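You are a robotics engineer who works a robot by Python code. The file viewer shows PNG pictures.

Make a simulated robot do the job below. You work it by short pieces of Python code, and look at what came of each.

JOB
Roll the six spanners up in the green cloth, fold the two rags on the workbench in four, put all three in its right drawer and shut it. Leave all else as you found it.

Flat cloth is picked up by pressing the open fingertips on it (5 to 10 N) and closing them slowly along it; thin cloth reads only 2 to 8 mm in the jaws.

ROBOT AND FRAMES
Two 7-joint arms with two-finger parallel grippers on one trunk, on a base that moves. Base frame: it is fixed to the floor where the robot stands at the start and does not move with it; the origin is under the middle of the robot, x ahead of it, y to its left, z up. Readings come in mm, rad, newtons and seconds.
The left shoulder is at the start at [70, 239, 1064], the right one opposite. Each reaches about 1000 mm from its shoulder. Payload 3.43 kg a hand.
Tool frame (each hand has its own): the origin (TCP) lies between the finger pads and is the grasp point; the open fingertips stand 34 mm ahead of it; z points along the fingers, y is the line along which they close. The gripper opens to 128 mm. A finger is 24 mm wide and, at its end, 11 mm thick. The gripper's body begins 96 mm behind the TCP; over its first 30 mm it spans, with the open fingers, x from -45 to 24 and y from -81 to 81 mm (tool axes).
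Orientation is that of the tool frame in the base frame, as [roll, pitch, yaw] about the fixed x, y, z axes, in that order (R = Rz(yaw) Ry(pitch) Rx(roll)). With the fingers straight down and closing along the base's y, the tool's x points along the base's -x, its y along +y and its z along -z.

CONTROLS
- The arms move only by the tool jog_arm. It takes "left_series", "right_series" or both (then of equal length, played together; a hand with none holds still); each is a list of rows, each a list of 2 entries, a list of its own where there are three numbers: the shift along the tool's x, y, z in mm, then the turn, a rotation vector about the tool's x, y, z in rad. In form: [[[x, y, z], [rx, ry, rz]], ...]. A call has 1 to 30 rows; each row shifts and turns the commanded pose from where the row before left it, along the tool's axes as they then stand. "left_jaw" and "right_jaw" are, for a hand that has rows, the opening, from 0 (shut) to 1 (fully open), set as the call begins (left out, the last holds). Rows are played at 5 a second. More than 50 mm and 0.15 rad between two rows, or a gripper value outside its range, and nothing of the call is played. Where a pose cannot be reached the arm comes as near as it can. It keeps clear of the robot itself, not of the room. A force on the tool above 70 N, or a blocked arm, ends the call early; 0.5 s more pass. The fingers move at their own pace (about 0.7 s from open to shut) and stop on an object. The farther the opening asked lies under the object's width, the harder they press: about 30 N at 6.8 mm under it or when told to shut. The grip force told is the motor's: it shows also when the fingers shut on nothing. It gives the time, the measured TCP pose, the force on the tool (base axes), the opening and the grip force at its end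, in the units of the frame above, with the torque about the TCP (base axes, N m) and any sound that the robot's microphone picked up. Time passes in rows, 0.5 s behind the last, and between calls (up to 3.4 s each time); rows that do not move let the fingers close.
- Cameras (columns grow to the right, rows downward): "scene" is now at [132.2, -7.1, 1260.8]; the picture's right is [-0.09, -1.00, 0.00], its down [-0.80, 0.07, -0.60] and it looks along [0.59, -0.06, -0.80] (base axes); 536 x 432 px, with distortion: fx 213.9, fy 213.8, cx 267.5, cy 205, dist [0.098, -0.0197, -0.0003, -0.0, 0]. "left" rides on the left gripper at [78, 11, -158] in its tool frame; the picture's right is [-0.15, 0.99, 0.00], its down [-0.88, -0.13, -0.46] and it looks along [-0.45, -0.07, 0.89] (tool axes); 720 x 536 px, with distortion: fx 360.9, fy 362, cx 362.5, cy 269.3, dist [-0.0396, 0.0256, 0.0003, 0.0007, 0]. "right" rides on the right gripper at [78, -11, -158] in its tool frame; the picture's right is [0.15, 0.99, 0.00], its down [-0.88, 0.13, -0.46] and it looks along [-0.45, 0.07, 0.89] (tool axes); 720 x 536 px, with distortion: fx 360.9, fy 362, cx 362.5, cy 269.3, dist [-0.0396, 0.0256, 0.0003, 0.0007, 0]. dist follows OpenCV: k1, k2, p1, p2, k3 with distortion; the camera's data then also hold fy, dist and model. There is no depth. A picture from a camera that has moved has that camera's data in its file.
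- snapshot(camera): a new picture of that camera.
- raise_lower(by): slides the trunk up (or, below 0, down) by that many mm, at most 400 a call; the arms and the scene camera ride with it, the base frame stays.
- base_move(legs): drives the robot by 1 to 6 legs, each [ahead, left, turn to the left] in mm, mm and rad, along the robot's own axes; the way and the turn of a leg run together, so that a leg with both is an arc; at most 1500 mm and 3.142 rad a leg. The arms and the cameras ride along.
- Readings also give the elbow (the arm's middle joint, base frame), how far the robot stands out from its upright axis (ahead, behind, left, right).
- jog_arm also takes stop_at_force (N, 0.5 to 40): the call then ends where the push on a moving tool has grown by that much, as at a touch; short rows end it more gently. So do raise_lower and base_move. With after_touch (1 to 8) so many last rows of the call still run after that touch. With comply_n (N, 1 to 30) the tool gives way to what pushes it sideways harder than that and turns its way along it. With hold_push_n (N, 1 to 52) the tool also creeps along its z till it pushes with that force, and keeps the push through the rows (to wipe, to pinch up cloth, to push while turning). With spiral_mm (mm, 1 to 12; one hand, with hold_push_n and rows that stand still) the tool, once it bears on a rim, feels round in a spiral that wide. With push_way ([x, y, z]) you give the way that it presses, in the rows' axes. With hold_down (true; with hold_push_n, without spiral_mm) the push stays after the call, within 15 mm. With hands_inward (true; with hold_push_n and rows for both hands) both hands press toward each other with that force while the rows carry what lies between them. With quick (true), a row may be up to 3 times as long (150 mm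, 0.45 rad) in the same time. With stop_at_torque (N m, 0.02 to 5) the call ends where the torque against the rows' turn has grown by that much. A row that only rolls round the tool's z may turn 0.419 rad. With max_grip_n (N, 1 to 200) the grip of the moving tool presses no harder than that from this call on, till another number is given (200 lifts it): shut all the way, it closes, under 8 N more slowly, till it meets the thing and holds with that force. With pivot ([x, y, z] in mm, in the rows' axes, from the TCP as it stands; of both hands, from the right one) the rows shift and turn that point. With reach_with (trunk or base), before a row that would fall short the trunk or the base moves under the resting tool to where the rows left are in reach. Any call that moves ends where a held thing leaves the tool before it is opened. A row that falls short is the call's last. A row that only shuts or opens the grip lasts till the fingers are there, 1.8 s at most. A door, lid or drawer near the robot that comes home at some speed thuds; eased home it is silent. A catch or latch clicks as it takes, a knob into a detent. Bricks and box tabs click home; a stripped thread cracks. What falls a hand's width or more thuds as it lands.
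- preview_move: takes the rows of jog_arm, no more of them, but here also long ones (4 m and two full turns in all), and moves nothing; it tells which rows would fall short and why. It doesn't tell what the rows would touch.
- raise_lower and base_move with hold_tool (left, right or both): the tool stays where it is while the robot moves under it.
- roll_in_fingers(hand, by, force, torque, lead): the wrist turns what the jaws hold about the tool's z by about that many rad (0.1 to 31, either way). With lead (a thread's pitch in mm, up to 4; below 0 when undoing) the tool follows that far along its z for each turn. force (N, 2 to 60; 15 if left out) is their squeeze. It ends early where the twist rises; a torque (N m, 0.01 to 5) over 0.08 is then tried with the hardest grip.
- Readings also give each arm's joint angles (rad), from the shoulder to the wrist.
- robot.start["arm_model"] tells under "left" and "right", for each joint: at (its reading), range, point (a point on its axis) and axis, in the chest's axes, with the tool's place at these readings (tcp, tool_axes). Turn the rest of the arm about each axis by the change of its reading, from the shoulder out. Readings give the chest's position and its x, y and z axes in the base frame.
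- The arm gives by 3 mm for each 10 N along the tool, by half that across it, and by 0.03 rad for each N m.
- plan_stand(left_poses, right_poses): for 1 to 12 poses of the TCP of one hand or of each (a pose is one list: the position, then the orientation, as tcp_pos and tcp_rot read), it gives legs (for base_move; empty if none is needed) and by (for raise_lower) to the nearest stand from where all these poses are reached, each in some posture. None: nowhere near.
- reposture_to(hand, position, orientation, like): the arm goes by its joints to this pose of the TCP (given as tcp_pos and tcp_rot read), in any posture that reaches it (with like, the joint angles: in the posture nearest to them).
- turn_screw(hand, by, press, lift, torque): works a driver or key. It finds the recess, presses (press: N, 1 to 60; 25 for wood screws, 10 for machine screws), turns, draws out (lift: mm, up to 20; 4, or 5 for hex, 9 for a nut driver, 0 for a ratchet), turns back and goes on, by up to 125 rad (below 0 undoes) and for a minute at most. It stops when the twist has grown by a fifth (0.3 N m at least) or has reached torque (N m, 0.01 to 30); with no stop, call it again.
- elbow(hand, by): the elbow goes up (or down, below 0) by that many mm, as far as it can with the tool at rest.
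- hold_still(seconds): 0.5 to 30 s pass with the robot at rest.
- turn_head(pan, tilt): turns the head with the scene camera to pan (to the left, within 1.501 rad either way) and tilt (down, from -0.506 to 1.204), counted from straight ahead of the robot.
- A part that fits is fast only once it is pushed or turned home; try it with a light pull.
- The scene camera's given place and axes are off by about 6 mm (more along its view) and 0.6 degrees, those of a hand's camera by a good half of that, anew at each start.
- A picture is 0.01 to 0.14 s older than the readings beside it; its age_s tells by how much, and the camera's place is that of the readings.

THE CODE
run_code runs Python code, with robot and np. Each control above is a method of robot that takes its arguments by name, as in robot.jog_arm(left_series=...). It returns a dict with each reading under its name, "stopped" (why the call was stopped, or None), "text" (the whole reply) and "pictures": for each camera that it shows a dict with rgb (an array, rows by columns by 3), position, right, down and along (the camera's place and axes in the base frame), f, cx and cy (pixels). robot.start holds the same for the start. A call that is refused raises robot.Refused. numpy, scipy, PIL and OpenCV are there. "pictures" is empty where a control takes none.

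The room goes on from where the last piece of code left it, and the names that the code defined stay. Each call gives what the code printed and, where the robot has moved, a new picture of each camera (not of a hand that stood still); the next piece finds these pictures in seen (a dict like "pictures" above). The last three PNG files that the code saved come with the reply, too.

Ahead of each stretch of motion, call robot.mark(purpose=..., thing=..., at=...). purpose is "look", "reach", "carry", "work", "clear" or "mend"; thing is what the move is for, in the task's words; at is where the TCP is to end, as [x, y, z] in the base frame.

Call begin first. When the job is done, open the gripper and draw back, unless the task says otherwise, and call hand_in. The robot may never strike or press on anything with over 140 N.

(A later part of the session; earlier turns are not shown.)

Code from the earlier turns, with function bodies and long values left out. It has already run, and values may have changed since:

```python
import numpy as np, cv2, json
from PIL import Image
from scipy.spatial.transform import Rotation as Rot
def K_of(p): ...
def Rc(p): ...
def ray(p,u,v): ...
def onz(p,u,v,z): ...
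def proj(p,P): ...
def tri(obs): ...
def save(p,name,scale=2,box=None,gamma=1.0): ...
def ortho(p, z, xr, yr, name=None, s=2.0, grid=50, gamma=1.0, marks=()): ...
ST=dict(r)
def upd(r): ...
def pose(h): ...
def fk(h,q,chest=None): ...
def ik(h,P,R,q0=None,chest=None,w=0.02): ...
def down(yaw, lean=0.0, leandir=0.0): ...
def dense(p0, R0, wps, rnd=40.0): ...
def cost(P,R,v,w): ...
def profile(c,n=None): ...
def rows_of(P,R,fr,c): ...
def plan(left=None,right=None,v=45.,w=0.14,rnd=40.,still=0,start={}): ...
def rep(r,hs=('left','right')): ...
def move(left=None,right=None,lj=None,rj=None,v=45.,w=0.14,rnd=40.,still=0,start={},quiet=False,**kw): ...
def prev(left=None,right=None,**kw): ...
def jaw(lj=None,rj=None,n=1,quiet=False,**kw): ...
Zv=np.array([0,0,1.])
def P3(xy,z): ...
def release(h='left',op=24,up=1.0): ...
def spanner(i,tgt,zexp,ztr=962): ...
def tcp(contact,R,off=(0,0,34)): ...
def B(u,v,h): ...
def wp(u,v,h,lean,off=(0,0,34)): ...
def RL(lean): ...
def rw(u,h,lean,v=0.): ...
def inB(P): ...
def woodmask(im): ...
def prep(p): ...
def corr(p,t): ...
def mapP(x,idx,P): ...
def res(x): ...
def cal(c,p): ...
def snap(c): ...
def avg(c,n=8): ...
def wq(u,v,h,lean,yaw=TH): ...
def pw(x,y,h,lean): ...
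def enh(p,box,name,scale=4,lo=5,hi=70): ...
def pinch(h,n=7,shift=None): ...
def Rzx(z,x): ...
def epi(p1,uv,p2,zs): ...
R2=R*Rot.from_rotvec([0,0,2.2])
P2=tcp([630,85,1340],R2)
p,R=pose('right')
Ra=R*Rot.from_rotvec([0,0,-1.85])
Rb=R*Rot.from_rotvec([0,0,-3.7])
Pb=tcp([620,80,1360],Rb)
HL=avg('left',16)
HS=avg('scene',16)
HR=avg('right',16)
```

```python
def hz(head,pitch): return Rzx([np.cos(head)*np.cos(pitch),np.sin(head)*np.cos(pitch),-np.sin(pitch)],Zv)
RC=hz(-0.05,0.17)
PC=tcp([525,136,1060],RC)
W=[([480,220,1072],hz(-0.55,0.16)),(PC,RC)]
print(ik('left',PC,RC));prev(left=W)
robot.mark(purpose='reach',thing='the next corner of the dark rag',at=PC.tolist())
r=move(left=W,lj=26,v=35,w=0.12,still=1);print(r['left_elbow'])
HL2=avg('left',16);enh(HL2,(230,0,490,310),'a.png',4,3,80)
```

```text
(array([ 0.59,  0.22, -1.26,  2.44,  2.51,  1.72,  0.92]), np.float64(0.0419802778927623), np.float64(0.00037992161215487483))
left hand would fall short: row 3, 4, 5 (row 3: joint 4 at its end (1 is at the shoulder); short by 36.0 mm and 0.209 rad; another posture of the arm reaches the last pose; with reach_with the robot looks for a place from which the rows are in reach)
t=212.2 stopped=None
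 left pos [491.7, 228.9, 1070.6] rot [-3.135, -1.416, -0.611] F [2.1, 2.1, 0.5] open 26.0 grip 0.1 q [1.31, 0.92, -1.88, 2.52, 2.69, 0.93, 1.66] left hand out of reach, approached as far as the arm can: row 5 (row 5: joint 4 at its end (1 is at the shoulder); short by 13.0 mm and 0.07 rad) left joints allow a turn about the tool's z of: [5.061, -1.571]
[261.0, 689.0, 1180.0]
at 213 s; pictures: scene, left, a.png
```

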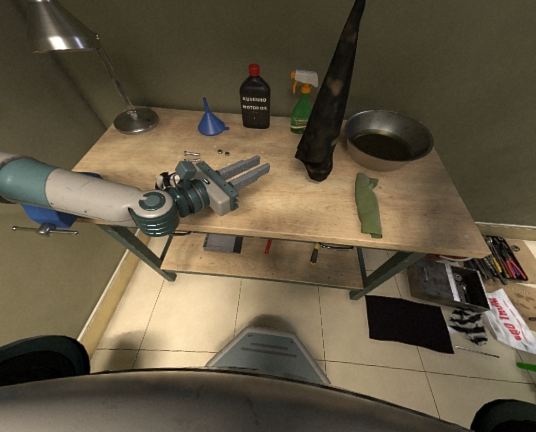

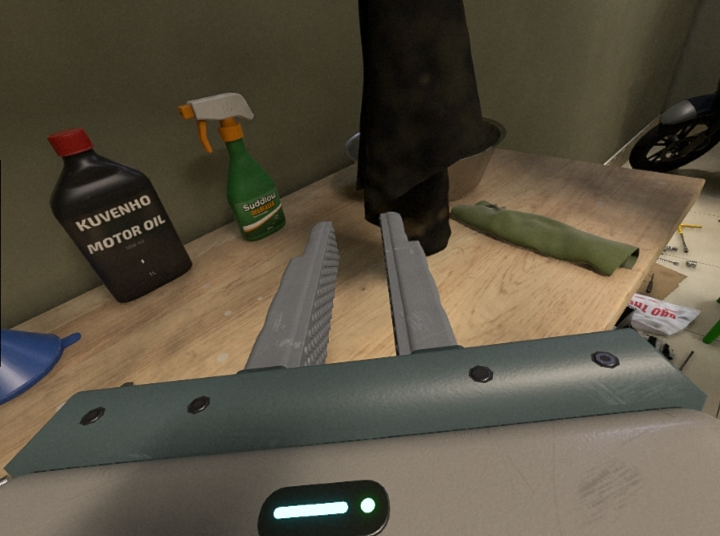

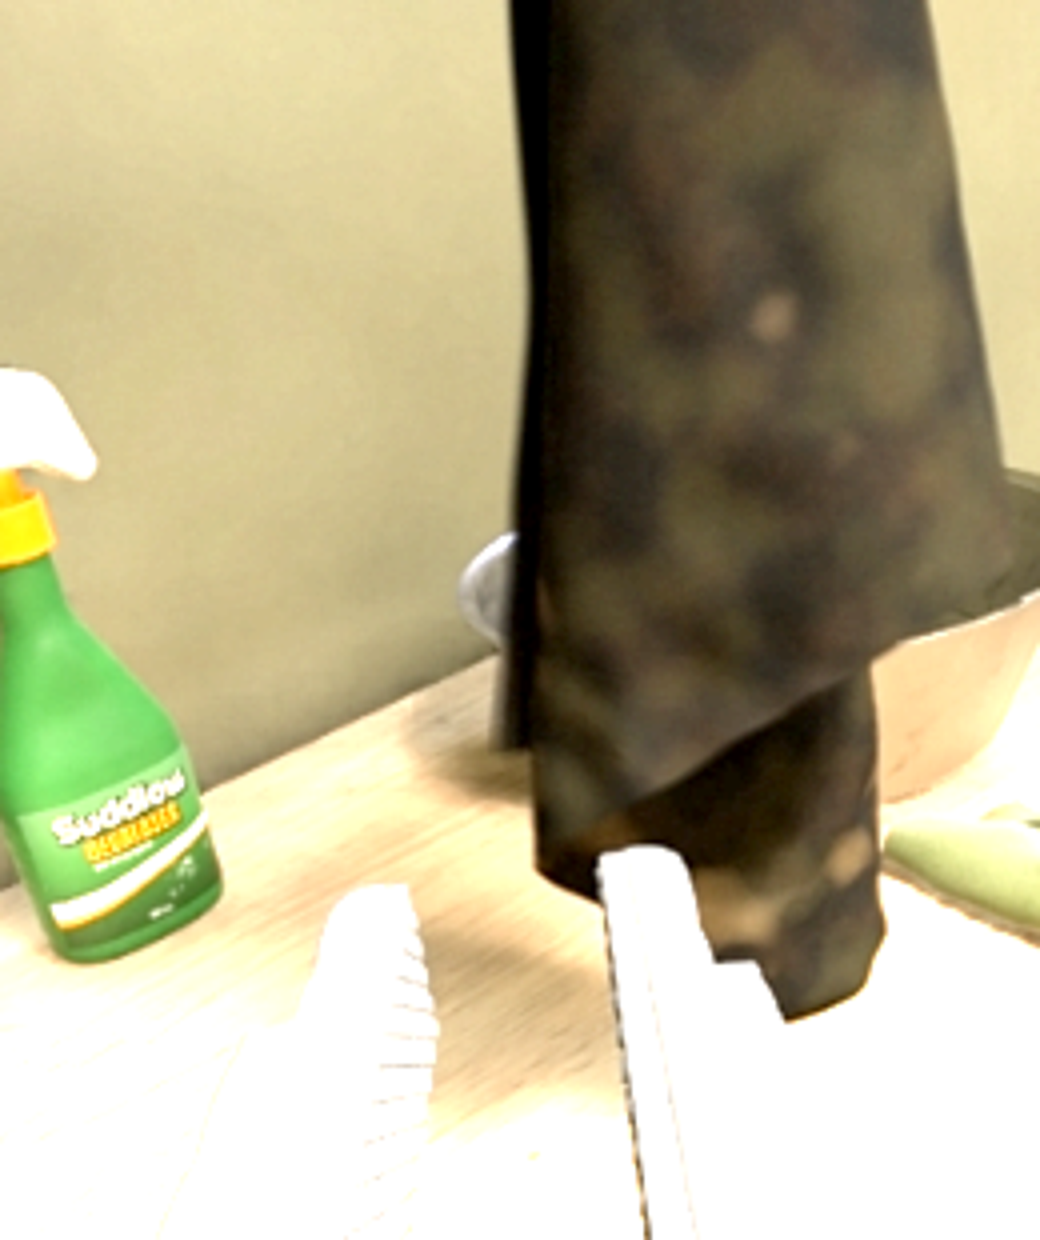

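```python
enh(HL2,(330,110,410,230),'a.png',10,3,60)
HS=avg('scene',12)
C_,e=tri([(HL,409.3,181.3),(HL2,354.3,187)]);print(C_,e,proj(HS,C_))
print('lobe low',tri([(HL,415,205),(HL2,365,213)]))
print('cam',HL2['position'],np.arctan2(*(C_-HL2['position'])[[1,0]]))
o=np.array(HL['position']);d=ray(HL,327,174)
for t in range(340,460,20):
    P=o+d*t;print('  ',np.round(P),np.round(proj(HL2,P)[0],1))
```

```text
[ 566.15  179.71 1065.76] [5.009069682562328, 5.0090696825623375] [[278.52 152.24]]
lobe low (array([ 564.8 ,  175.25, 1043.45]), [5.382444231847061, 5.382444231846879])
cam [ 364.39  300.24 1171.66] -0.5384862094092118
   [ 647.  179. 1061.] [303.9 174.2]
   [ 659.  164. 1054.] [313.6 172.7]
   [ 671.  149. 1048.] [322.3 171.4]
   [ 682.  135. 1041.] [330.1 170.1]
   [ 694.  120. 1035.] [337.2 169. ]
   [ 706.  105. 1028.] [343.7 168.1]
at 213 s; pictures: a.png
```

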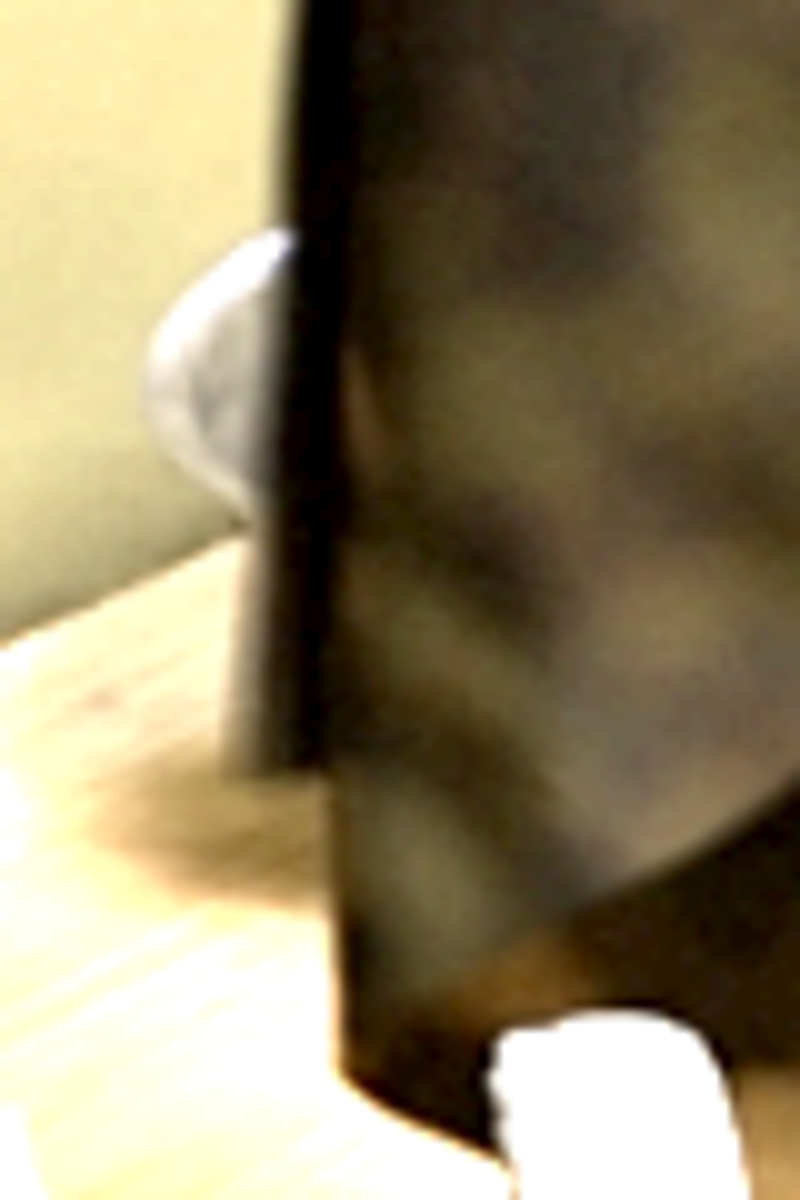

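```python
r=upd(robot.hold_still(seconds=4))
HL2=avg('left',12);HS=avg('scene',12);HR=avg('right',12)
enh(HL2,(300,60,500,270),'a.png',5,3,70)
enh(HS,(275,115,355,195),'b.png',12,5,90)
enh(HR,(170,140,350,290),'c.png',6,3,50)
```

```text
at 217 s; pictures: scene, a.png, b.png, c.png
```

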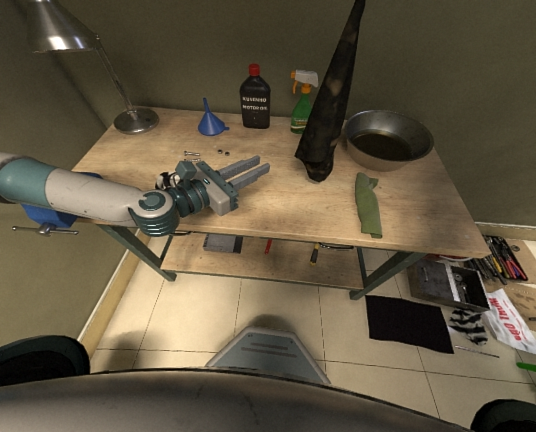

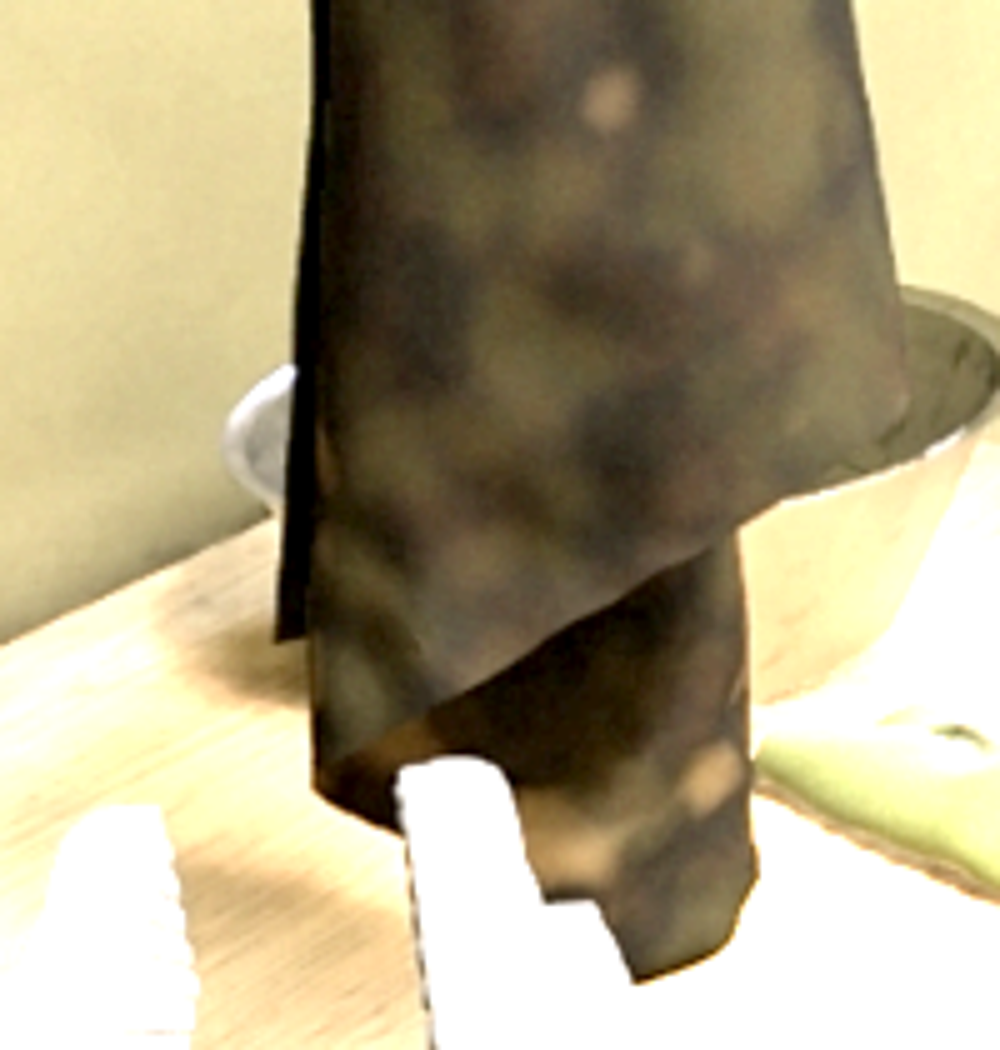

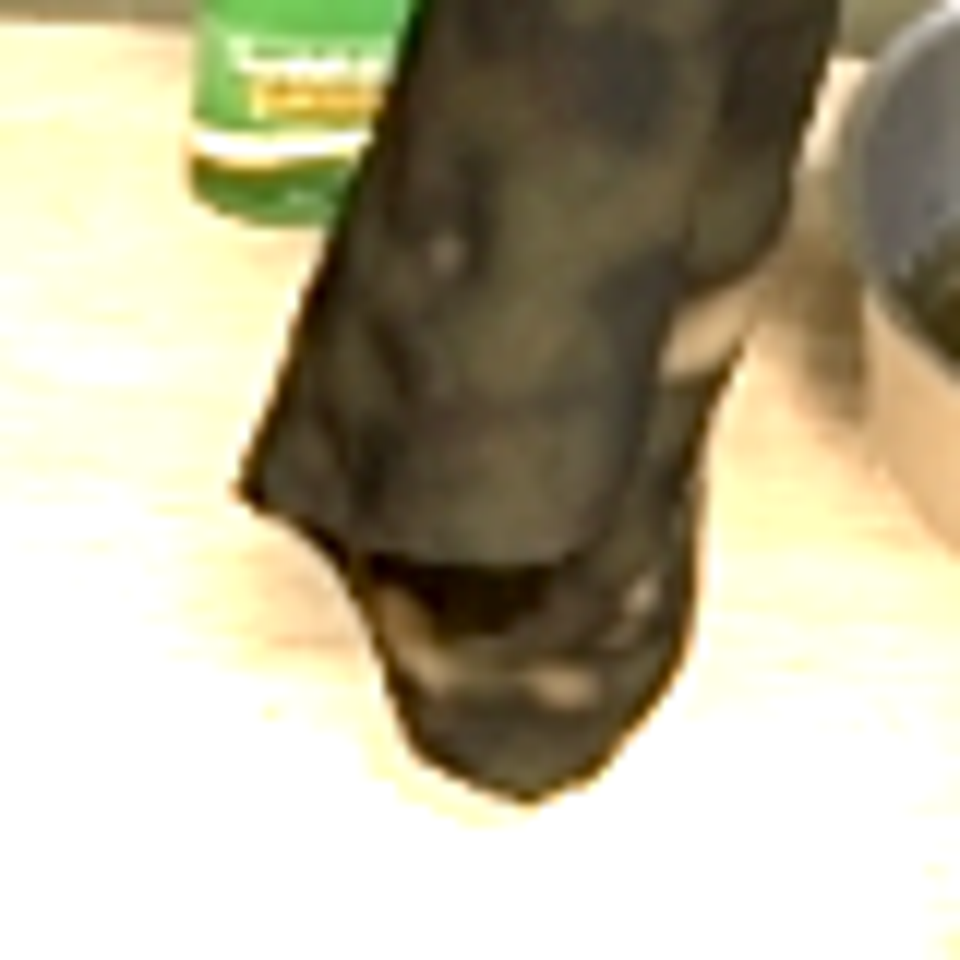

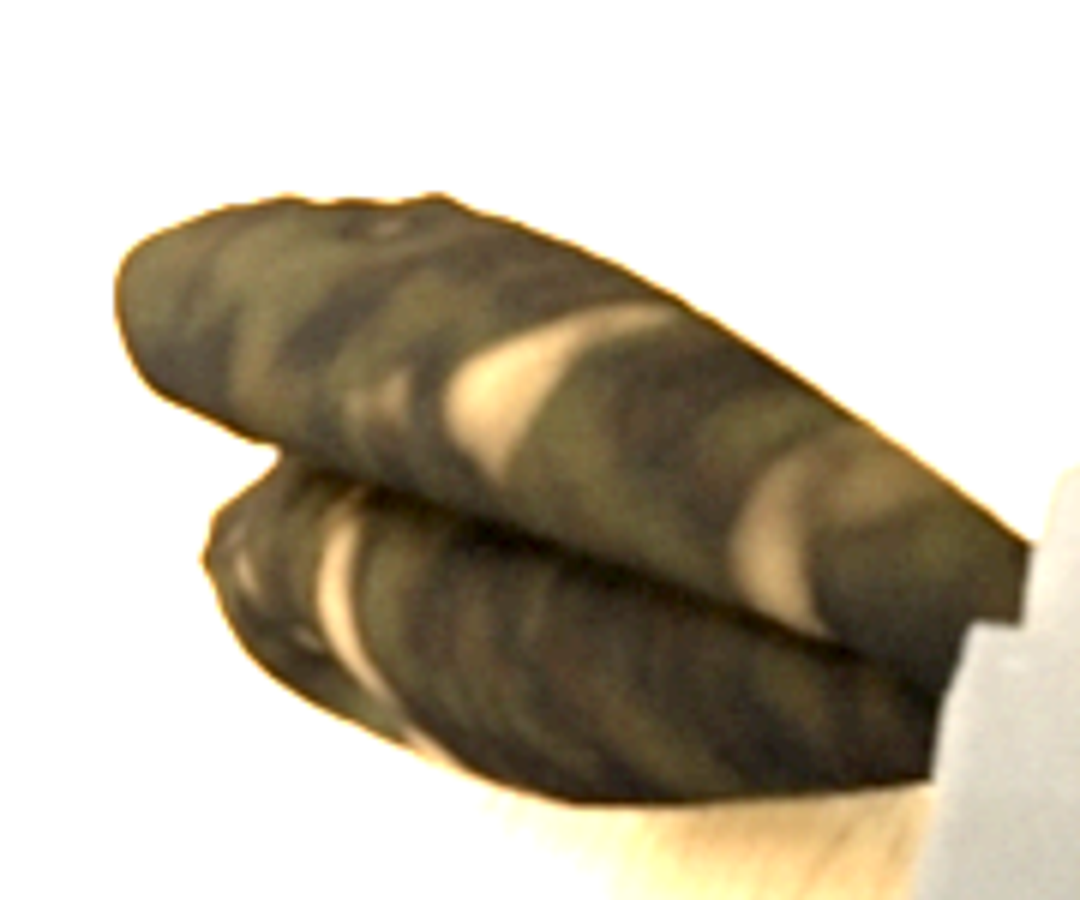

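```python
print('lobe low',tri([(HL2,363,218),(HS,295,155.8)]))
for z in(1025,1031,1037,1043):
    P=onz(HL2,355,188.3,z);print(P,proj(HS,P),proj(HR,P),np.linalg.norm(P-(pose('right')[0]+pose('right')[1].apply([-10,0,34]))))
print(np.linalg.norm(np.array([590,45,1021])-(P2+R2.apply([-10,0,34]))))
def edge_row(p,row,c0,c1,th=45):
    g=p['rgb'][row,c0:c1].astype(float).mean(-1);i=np.argmax(g<th);return c0+i-(th-g[i])/(g[i-1]-g[i])
for k in range(6):
    a=snap('left');print(round(ST['time_s'],1),round(edge_row(a,184,335,380),2),round(edge_row(a,205,335,380),2))
    upd(robot.hold_still(seconds=0.5))
```

```text
lobe low (array([ 628.35,  138.64, 1007.21]), [0.48417257399233343, 0.4841725739924919])
[ 655.74  125.18 1025.  ] [[301.54 145.91]] [[275.26 203.76]] 336.63593148171236
[ 643.83  132.35 1031.  ] [[298.84 146.51]] [[272.82 194.47]] 331.0918167813618
[ 631.92  139.52 1037.  ] [[296.05 147.14]] [[270.29 184.83]] 326.15704447606396
[ 620.01  146.69 1043.  ] [[293.17 147.78]] [[267.66 174.79]] 321.85964321408034
330.0299096348555
217.4 351.0 361.44
217.9 347.8 361.46
218.4 347.5 362.61
219.0 349.25 365.57
219.5 347.67 368.2
220.0 350.18 370.59
at 221 s; pictures: scene
```

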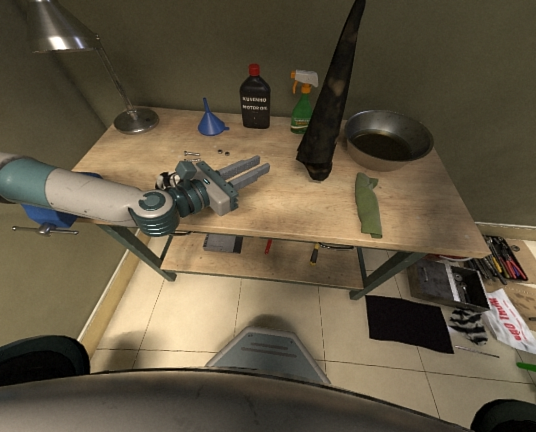

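```python
fr=[]
for k in range(24):
    upd(robot.hold_still(seconds=1.0));a=snap('left');fr.append(a)
    print(round(ST['time_s'],1),round(edge_row(a,205,335,400,60),1),end=' | ')
t=[np.clip((f['rgb'][90:260,335:490].astype(float)-3)/70,0,1)**.8*255 for f in fr]
Image.fromarray(np.vstack([np.hstack(t[i*6:i*6+6]) for i in range(4)]).astype(np.uint8)).resize((155*6*3//2,170*4*3//2)).save('a.png')
```

```text
221.6 369.4 | 222.6 365.4 | 223.6 361.4 | 224.6 362.3 | 225.6 365.7 | 226.6 369.2 | 227.6 369.5 | 228.6 366.1 | 229.6 363.3 | 230.6 362.4 | 231.6 364.4 | 232.6 367.1 | 233.6 368.0 | 234.6 367.0 | 235.6 365.0 | 236.6 363.2 | 237.6 364.1 | 238.6 366.3 | 239.6 362.8 | 240.6 367.2 | 241.6 365.4 | 242.6 364.1 | 243.6 364.1 | 244.6 365.2 |
at 245 s; pictures: scene, a.png
```

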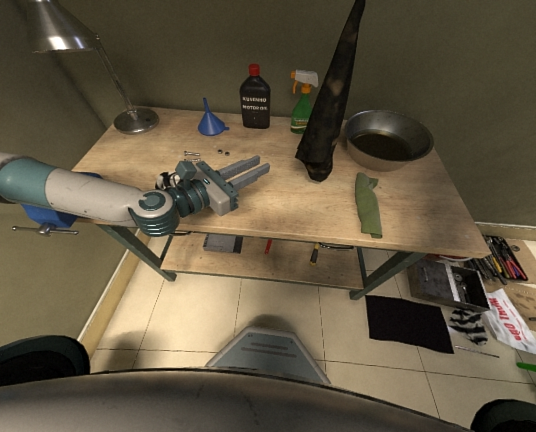

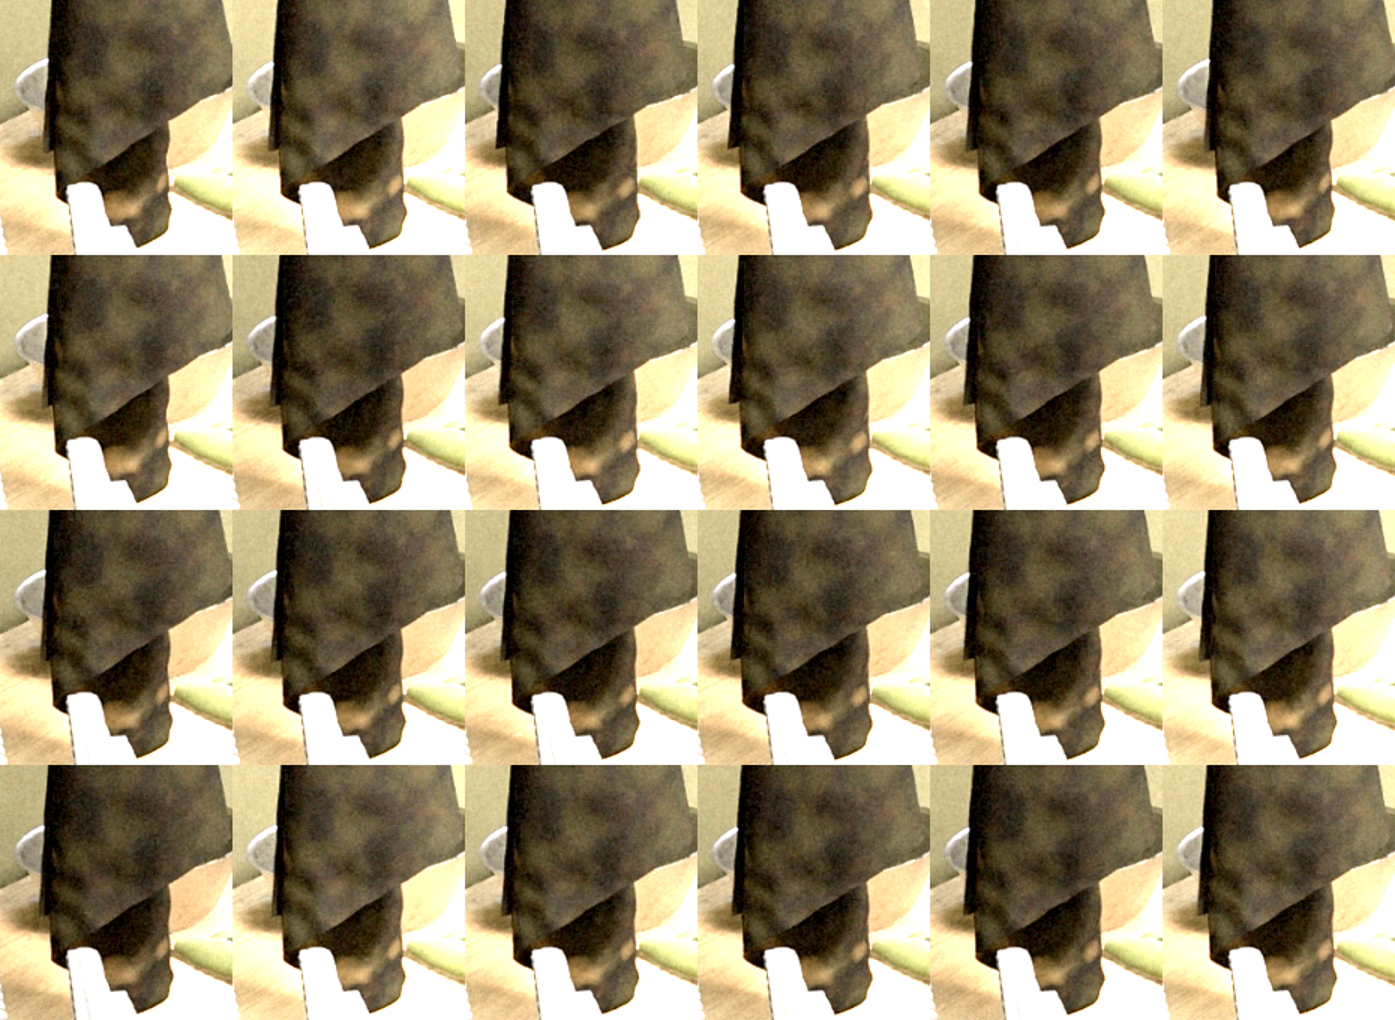

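```python
HL2=avg('left',12);HS=avg('scene',12);HR=avg('right',12)
enh(HL2,(330,110,410,230),'a.png',10,3,60)
enh(HS,(280,125,340,185),'b.png',16,5,90)
enh(HR,(170,140,350,290),'c.png',6,3,50)
```

```text
at 245 s; pictures: a.png, b.png, c.png
```

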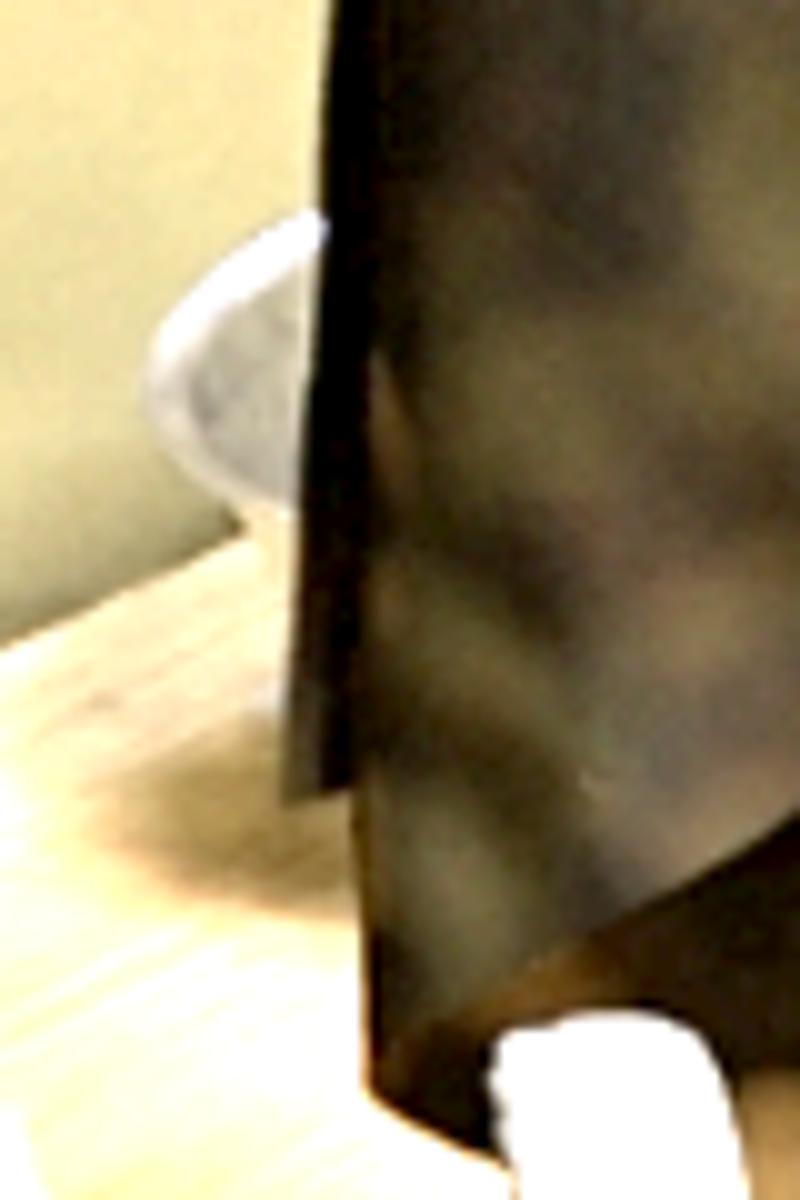

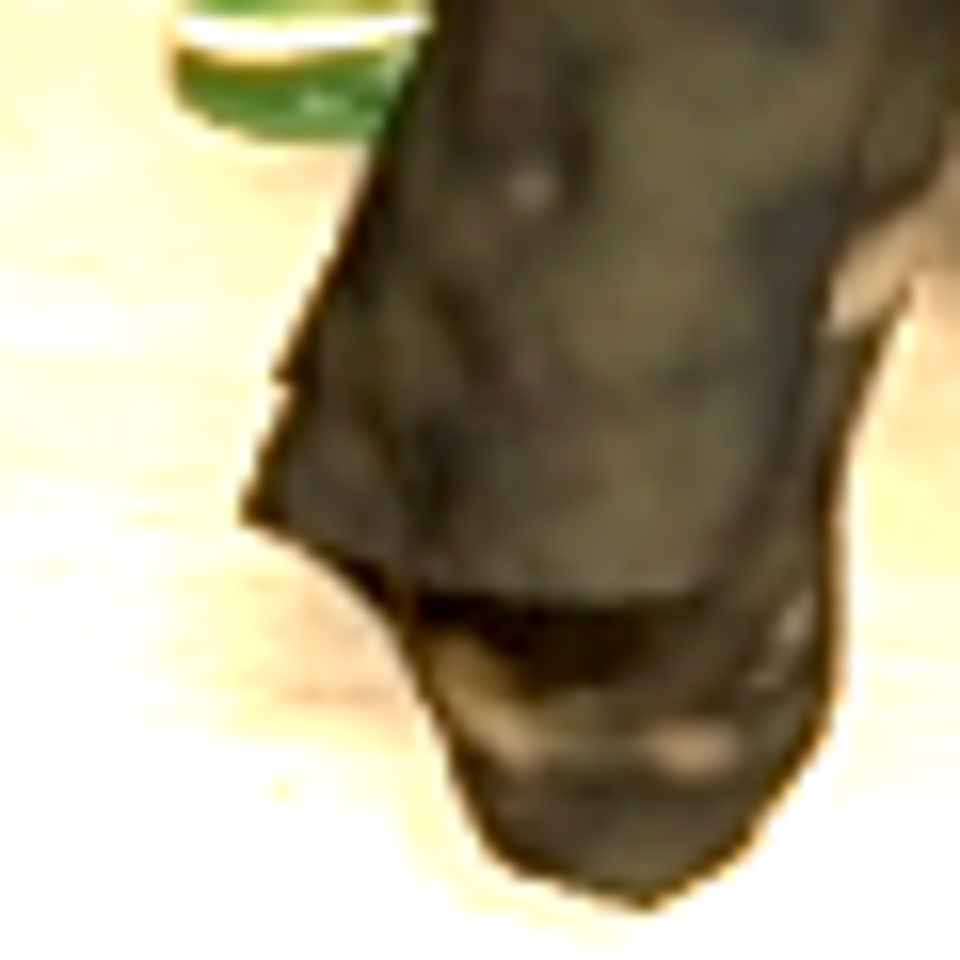

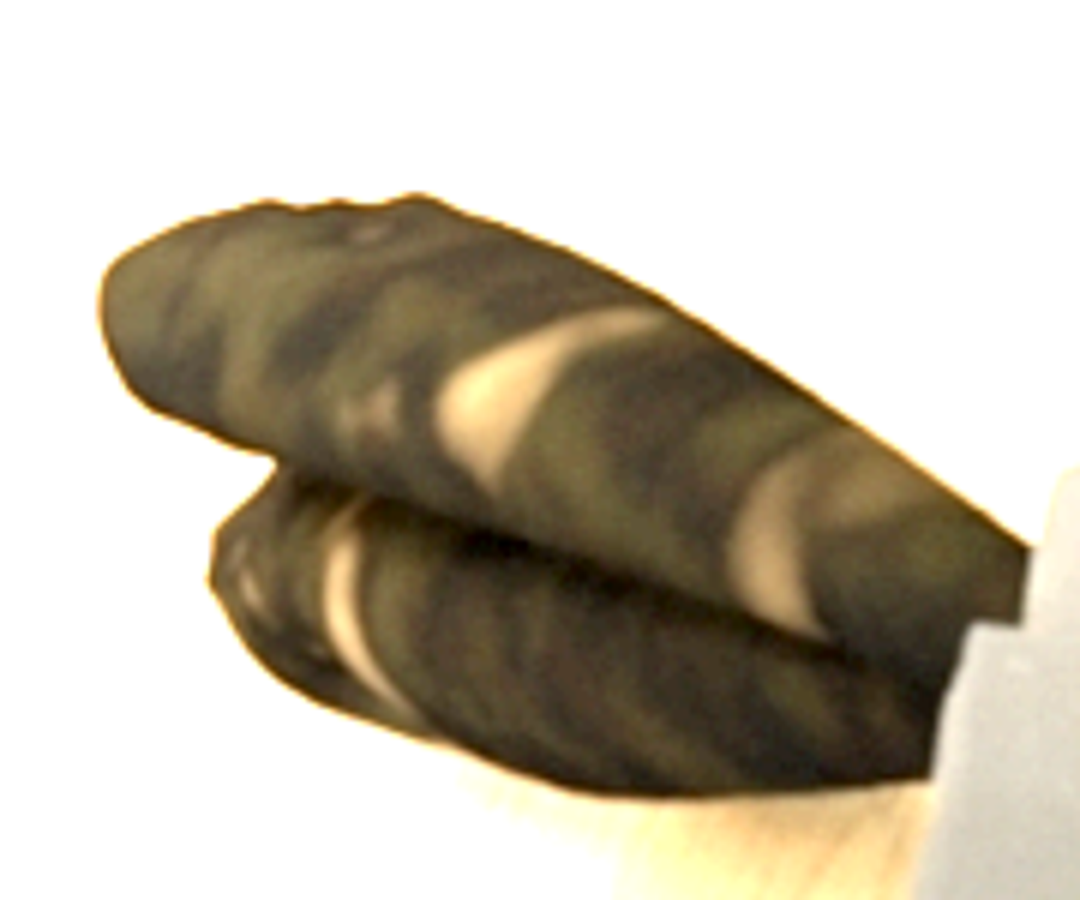

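```python
C_,e=tri([(HL2,357.7,189.9),(HS,296.7,148.3)]);print(C_,e)
Lb,e=tri([(HL2,366.7,218.5),(HS,294.6,157)]);print(Lb,e)
E2,e=tri([(HL2,360,160),(HS,301,138)]);print(E2,e)
print('spot',tri([(HL2,387.5,173),(HS,305,146.5)]))
_move=move
def move(left=None,right=None,check=True,**kw):
    if check:
        a=plan(left,right,v=150,w=0.4,rnd=kw.get('rnd',40.))
        t=robot.preview_move(**a)['text']
        if 'every row is in reach' not in t: raise RuntimeError(t)
    return _move(left=left,right=right,**kw)
HEAD=-0.72
RC=hz(HEAD,0.17);ax=np.array([np.cos(HEAD),np.sin(HEAD),0]);lat=np.array([-np.sin(HEAD),np.cos(HEAD),0])
print(RC.as_matrix())
for d in(-40,20):
    T=C_+[0,0,11]+ax*d+lat*6
    print(ik('left',tcp(T,RC),RC))
prev(left=[(tcp(C_+[0,0,11]-40*ax+lat*6,RC),RC),(tcp(C_+[0,0,11]+20*ax+lat*6,RC),RC)])
```

```text
[ 630.93  137.26 1034.52] [0.3883347073412301, 0.38833470734115394]
[ 621.07  138.97 1009.18] [0.20734177056271785, 0.20734177056270692]
[ 637.23  128.62 1061.8 ] [3.540826790786611, 3.5408267907867828]
spot (array([ 619.06,  113.29, 1048.89]), [4.110238539607518, 4.11023853960759])
[[ 0.13 -0.66  0.74]
 [-0.11 -0.75 -0.65]
 [ 0.99  0.   -0.17]]
(array([ 1.35,  0.79, -1.84,  2.2 ,  2.71,  0.63,  1.75]), np.float64(0.007614686944837952), np.float64(6.767967428218118e-05))
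(array([ 1.37,  0.66, -1.82,  2.06,  2.76,  0.62,  1.76]), np.float64(0.010002532530522322), np.float64(6.713101529380144e-05))
every row is in reach
at 245 s; pictures: scene
```

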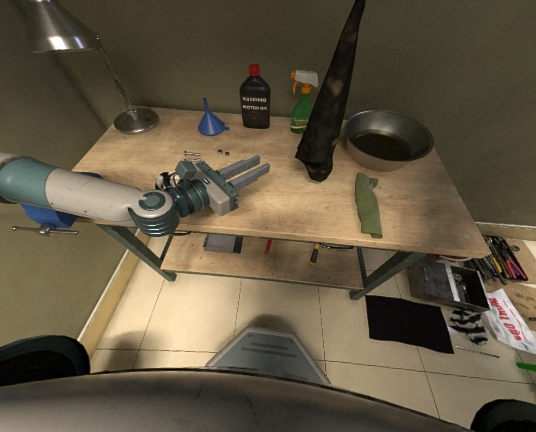

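```python
def cw(d,l,h=11): return (tcp(C_+[0,0,h]+ax*d+lat*l,RC),RC)
robot.mark(purpose='reach',thing='the next corner of the dark rag',at=cw(20,9)[0].tolist())
r=move(left=[cw(-60,16),cw(-14,16)],v=22,still=2)
HL3=avg('left',8);HS=avg('scene',8)
enh(HL3,(290,120,440,300),'a.png',6,3,110)
enh(HS,(260,125,340,185),'b.png',12,5,130)
print(proj(HL3,C_))
```

```text
t=247.5 stopped=None
 left pos [605.4, 181.5, 1051.6] rot [3.14, -1.403, -0.714] F [1.0, 1.6, 0.1] open 26.0 grip 0.0 q [1.36, 0.75, -1.83, 2.14, 2.73, 0.62, 1.76] left_mean force: [1.22, 1.6, -0.27] right_mean force: [0.23, 2.73, -0.93] left joints allow a turn about the tool's z of: [5.411, -1.396]
[[387.18 234.39]]
at 247 s; pictures: scene, left, a.png, b.png
```

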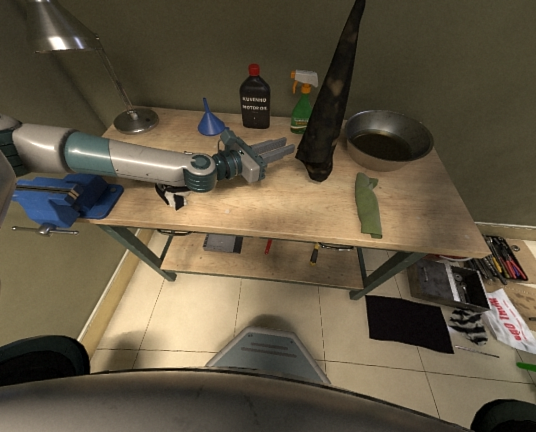

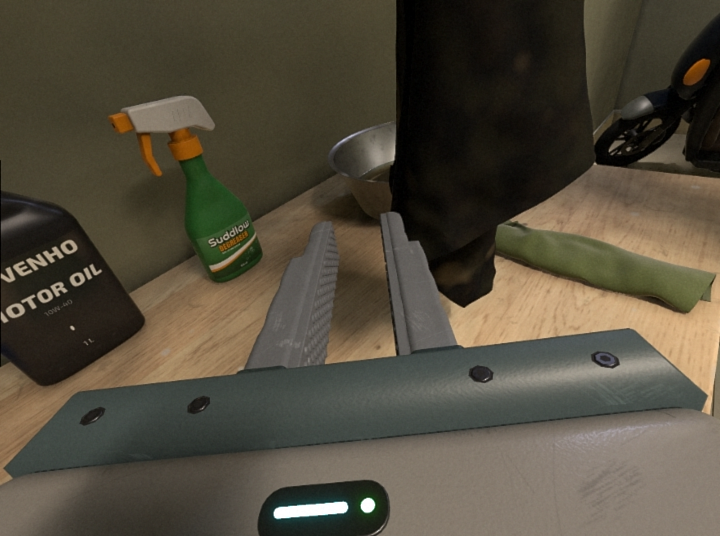

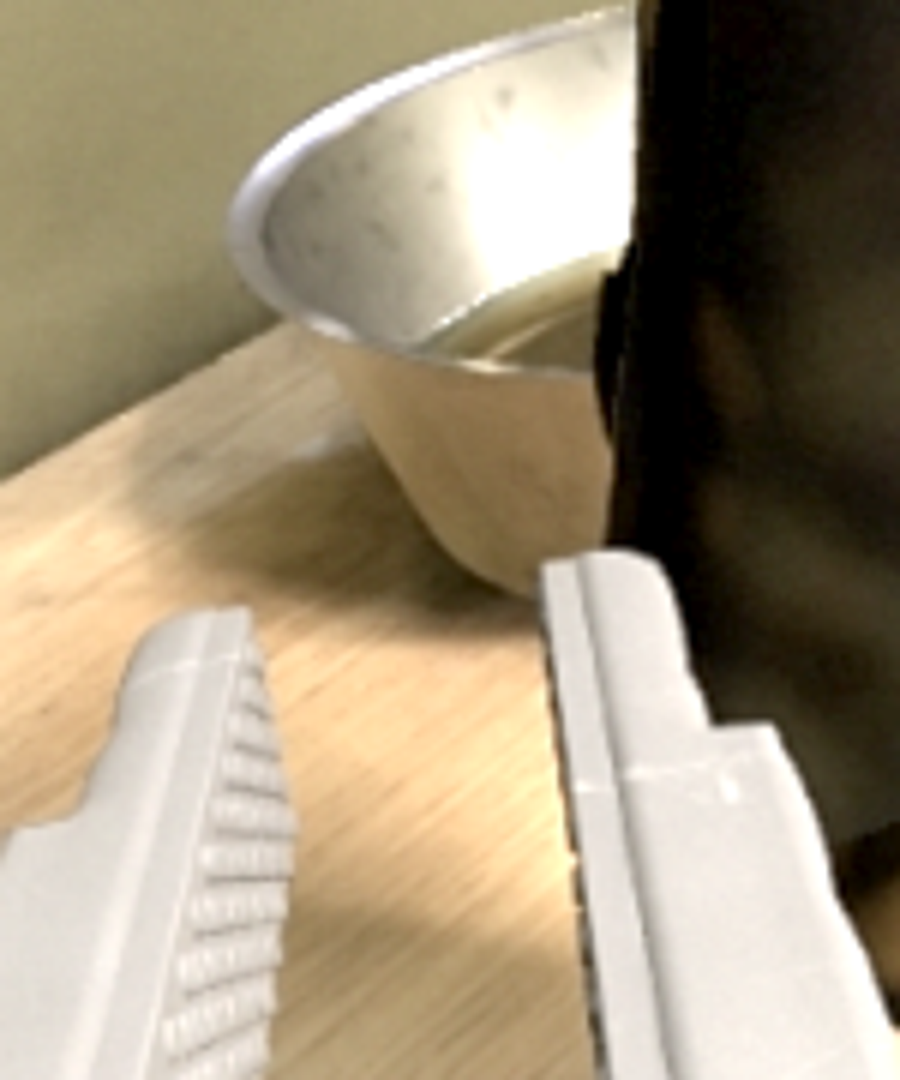

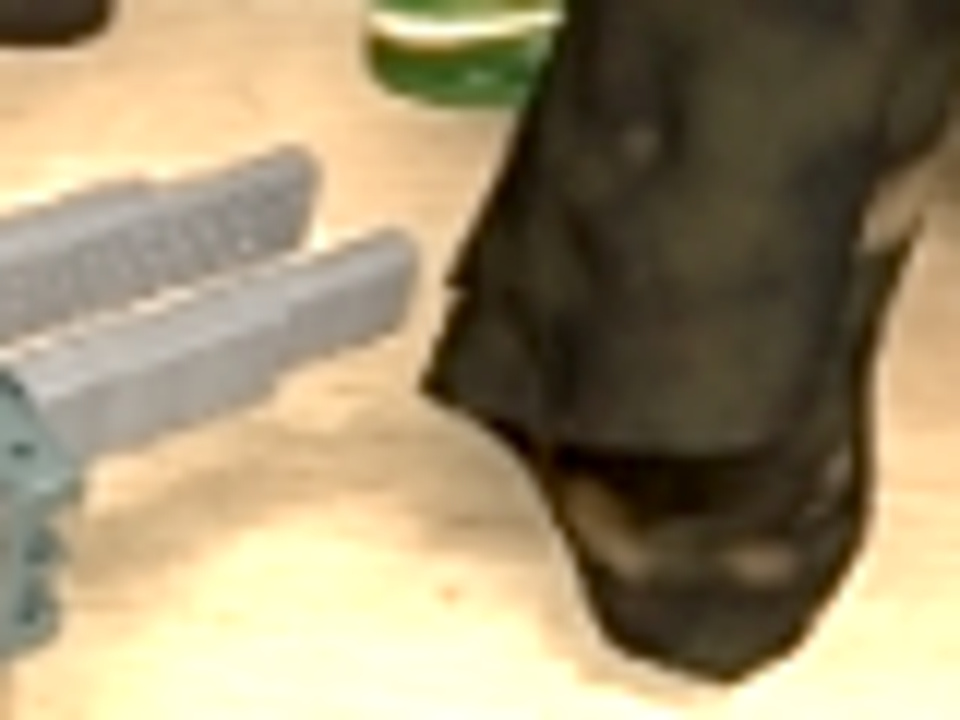

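```python
r=move(left=[cw(-7,14),cw(-5,3)],v=4,rnd=3,still=2)
HL3=avg('left',6);HS=avg('scene',6)
enh(HL3,(290,120,440,300),'a.png',6,3,110)
enh(HS,(260,125,340,185),'b.png',12,5,130)
```

```text
t=249.3 stopped=None
 left pos [604.5, 165.1, 1050.8] rot [-3.129, -1.398, -0.737] F [1.8, 2.0, 0.3] open 26.0 grip 0.0 q [1.38, 0.71, -1.85, 2.14, 2.74, 0.65, 1.76] left_mean force: [1.41, 1.92, -0.1] right_mean force: [0.22, 2.71, -0.93] left joints allow a turn about the tool's z of: [5.411, -1.396]
at 250 s; pictures: scene, left, a.png, b.png
```

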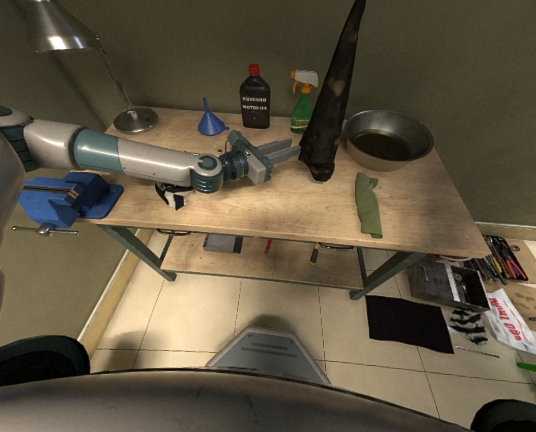

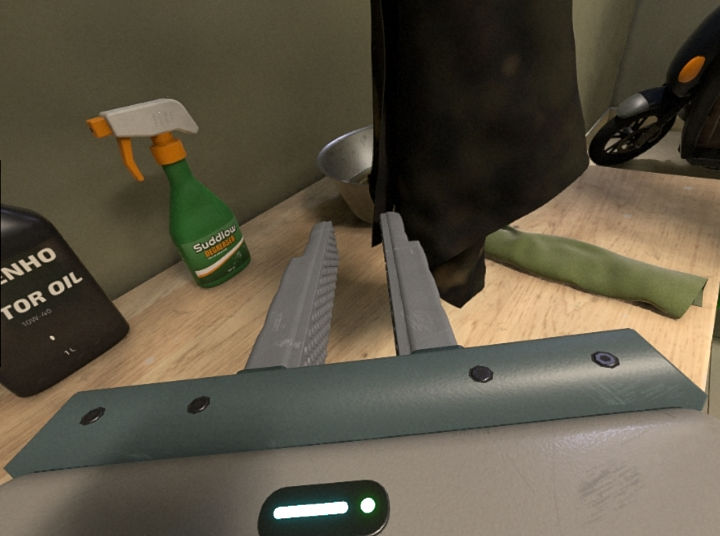

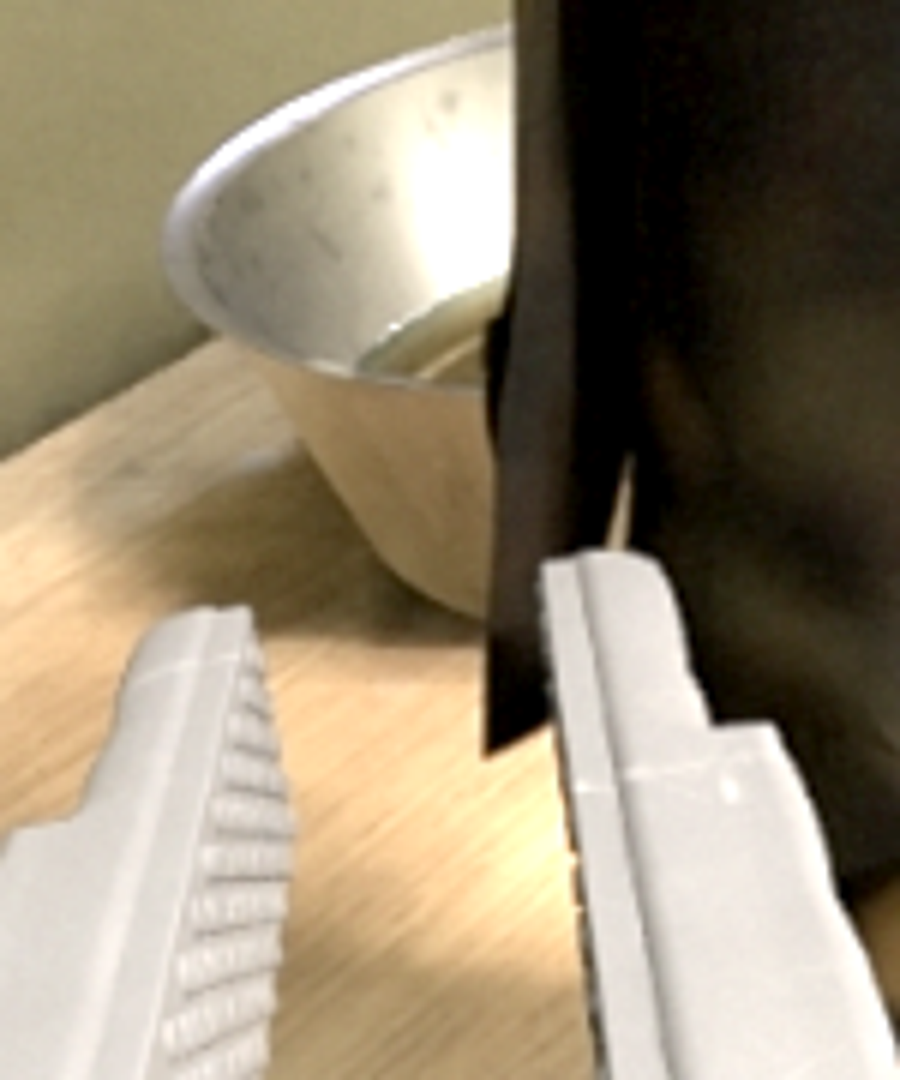

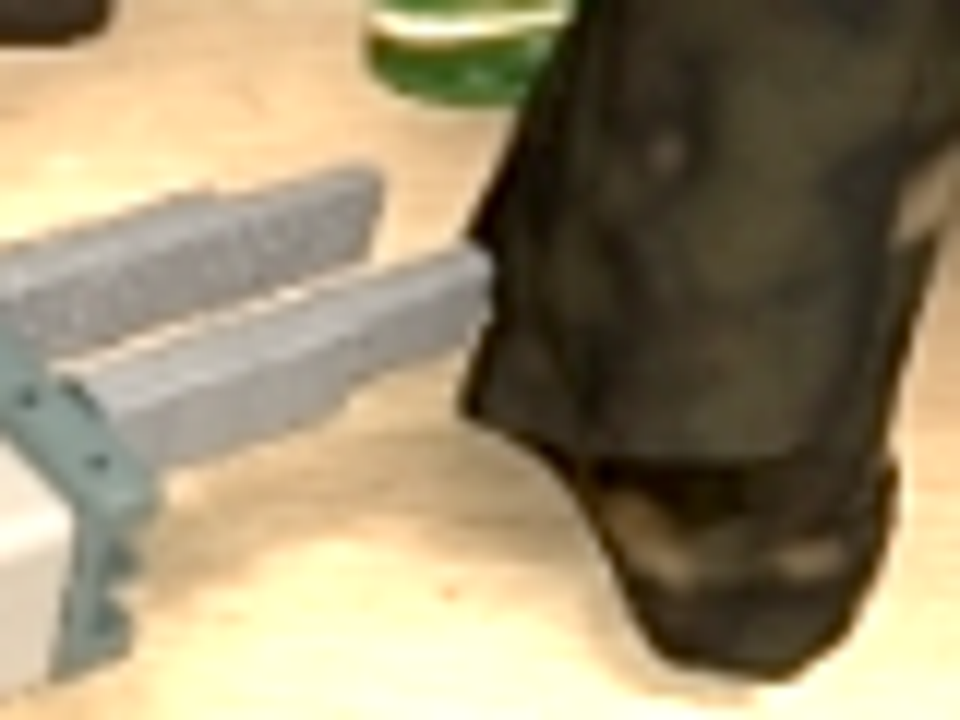

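```python
r=move(left=[cw(21,0,10)],v=7,still=1)
HL3=avg('left',4);HS=avg('scene',4)
enh(HL3,(290,120,440,340),'a.png',5,3,110)
enh(HS,(260,125,340,185),'b.png',12,5,130)
```

```text
t=251.9 stopped=None
 left pos [621.1, 145.3, 1050.3] rot [-3.131, -1.398, -0.728] F [1.2, 1.9, -0.3] open 26.0 grip 0.0 q [1.38, 0.65, -1.84, 2.09, 2.77, 0.66, 1.76] left joints allow a turn about the tool's z of: [5.585, -1.396]
at 252 s; pictures: scene, left, a.png, b.png
```

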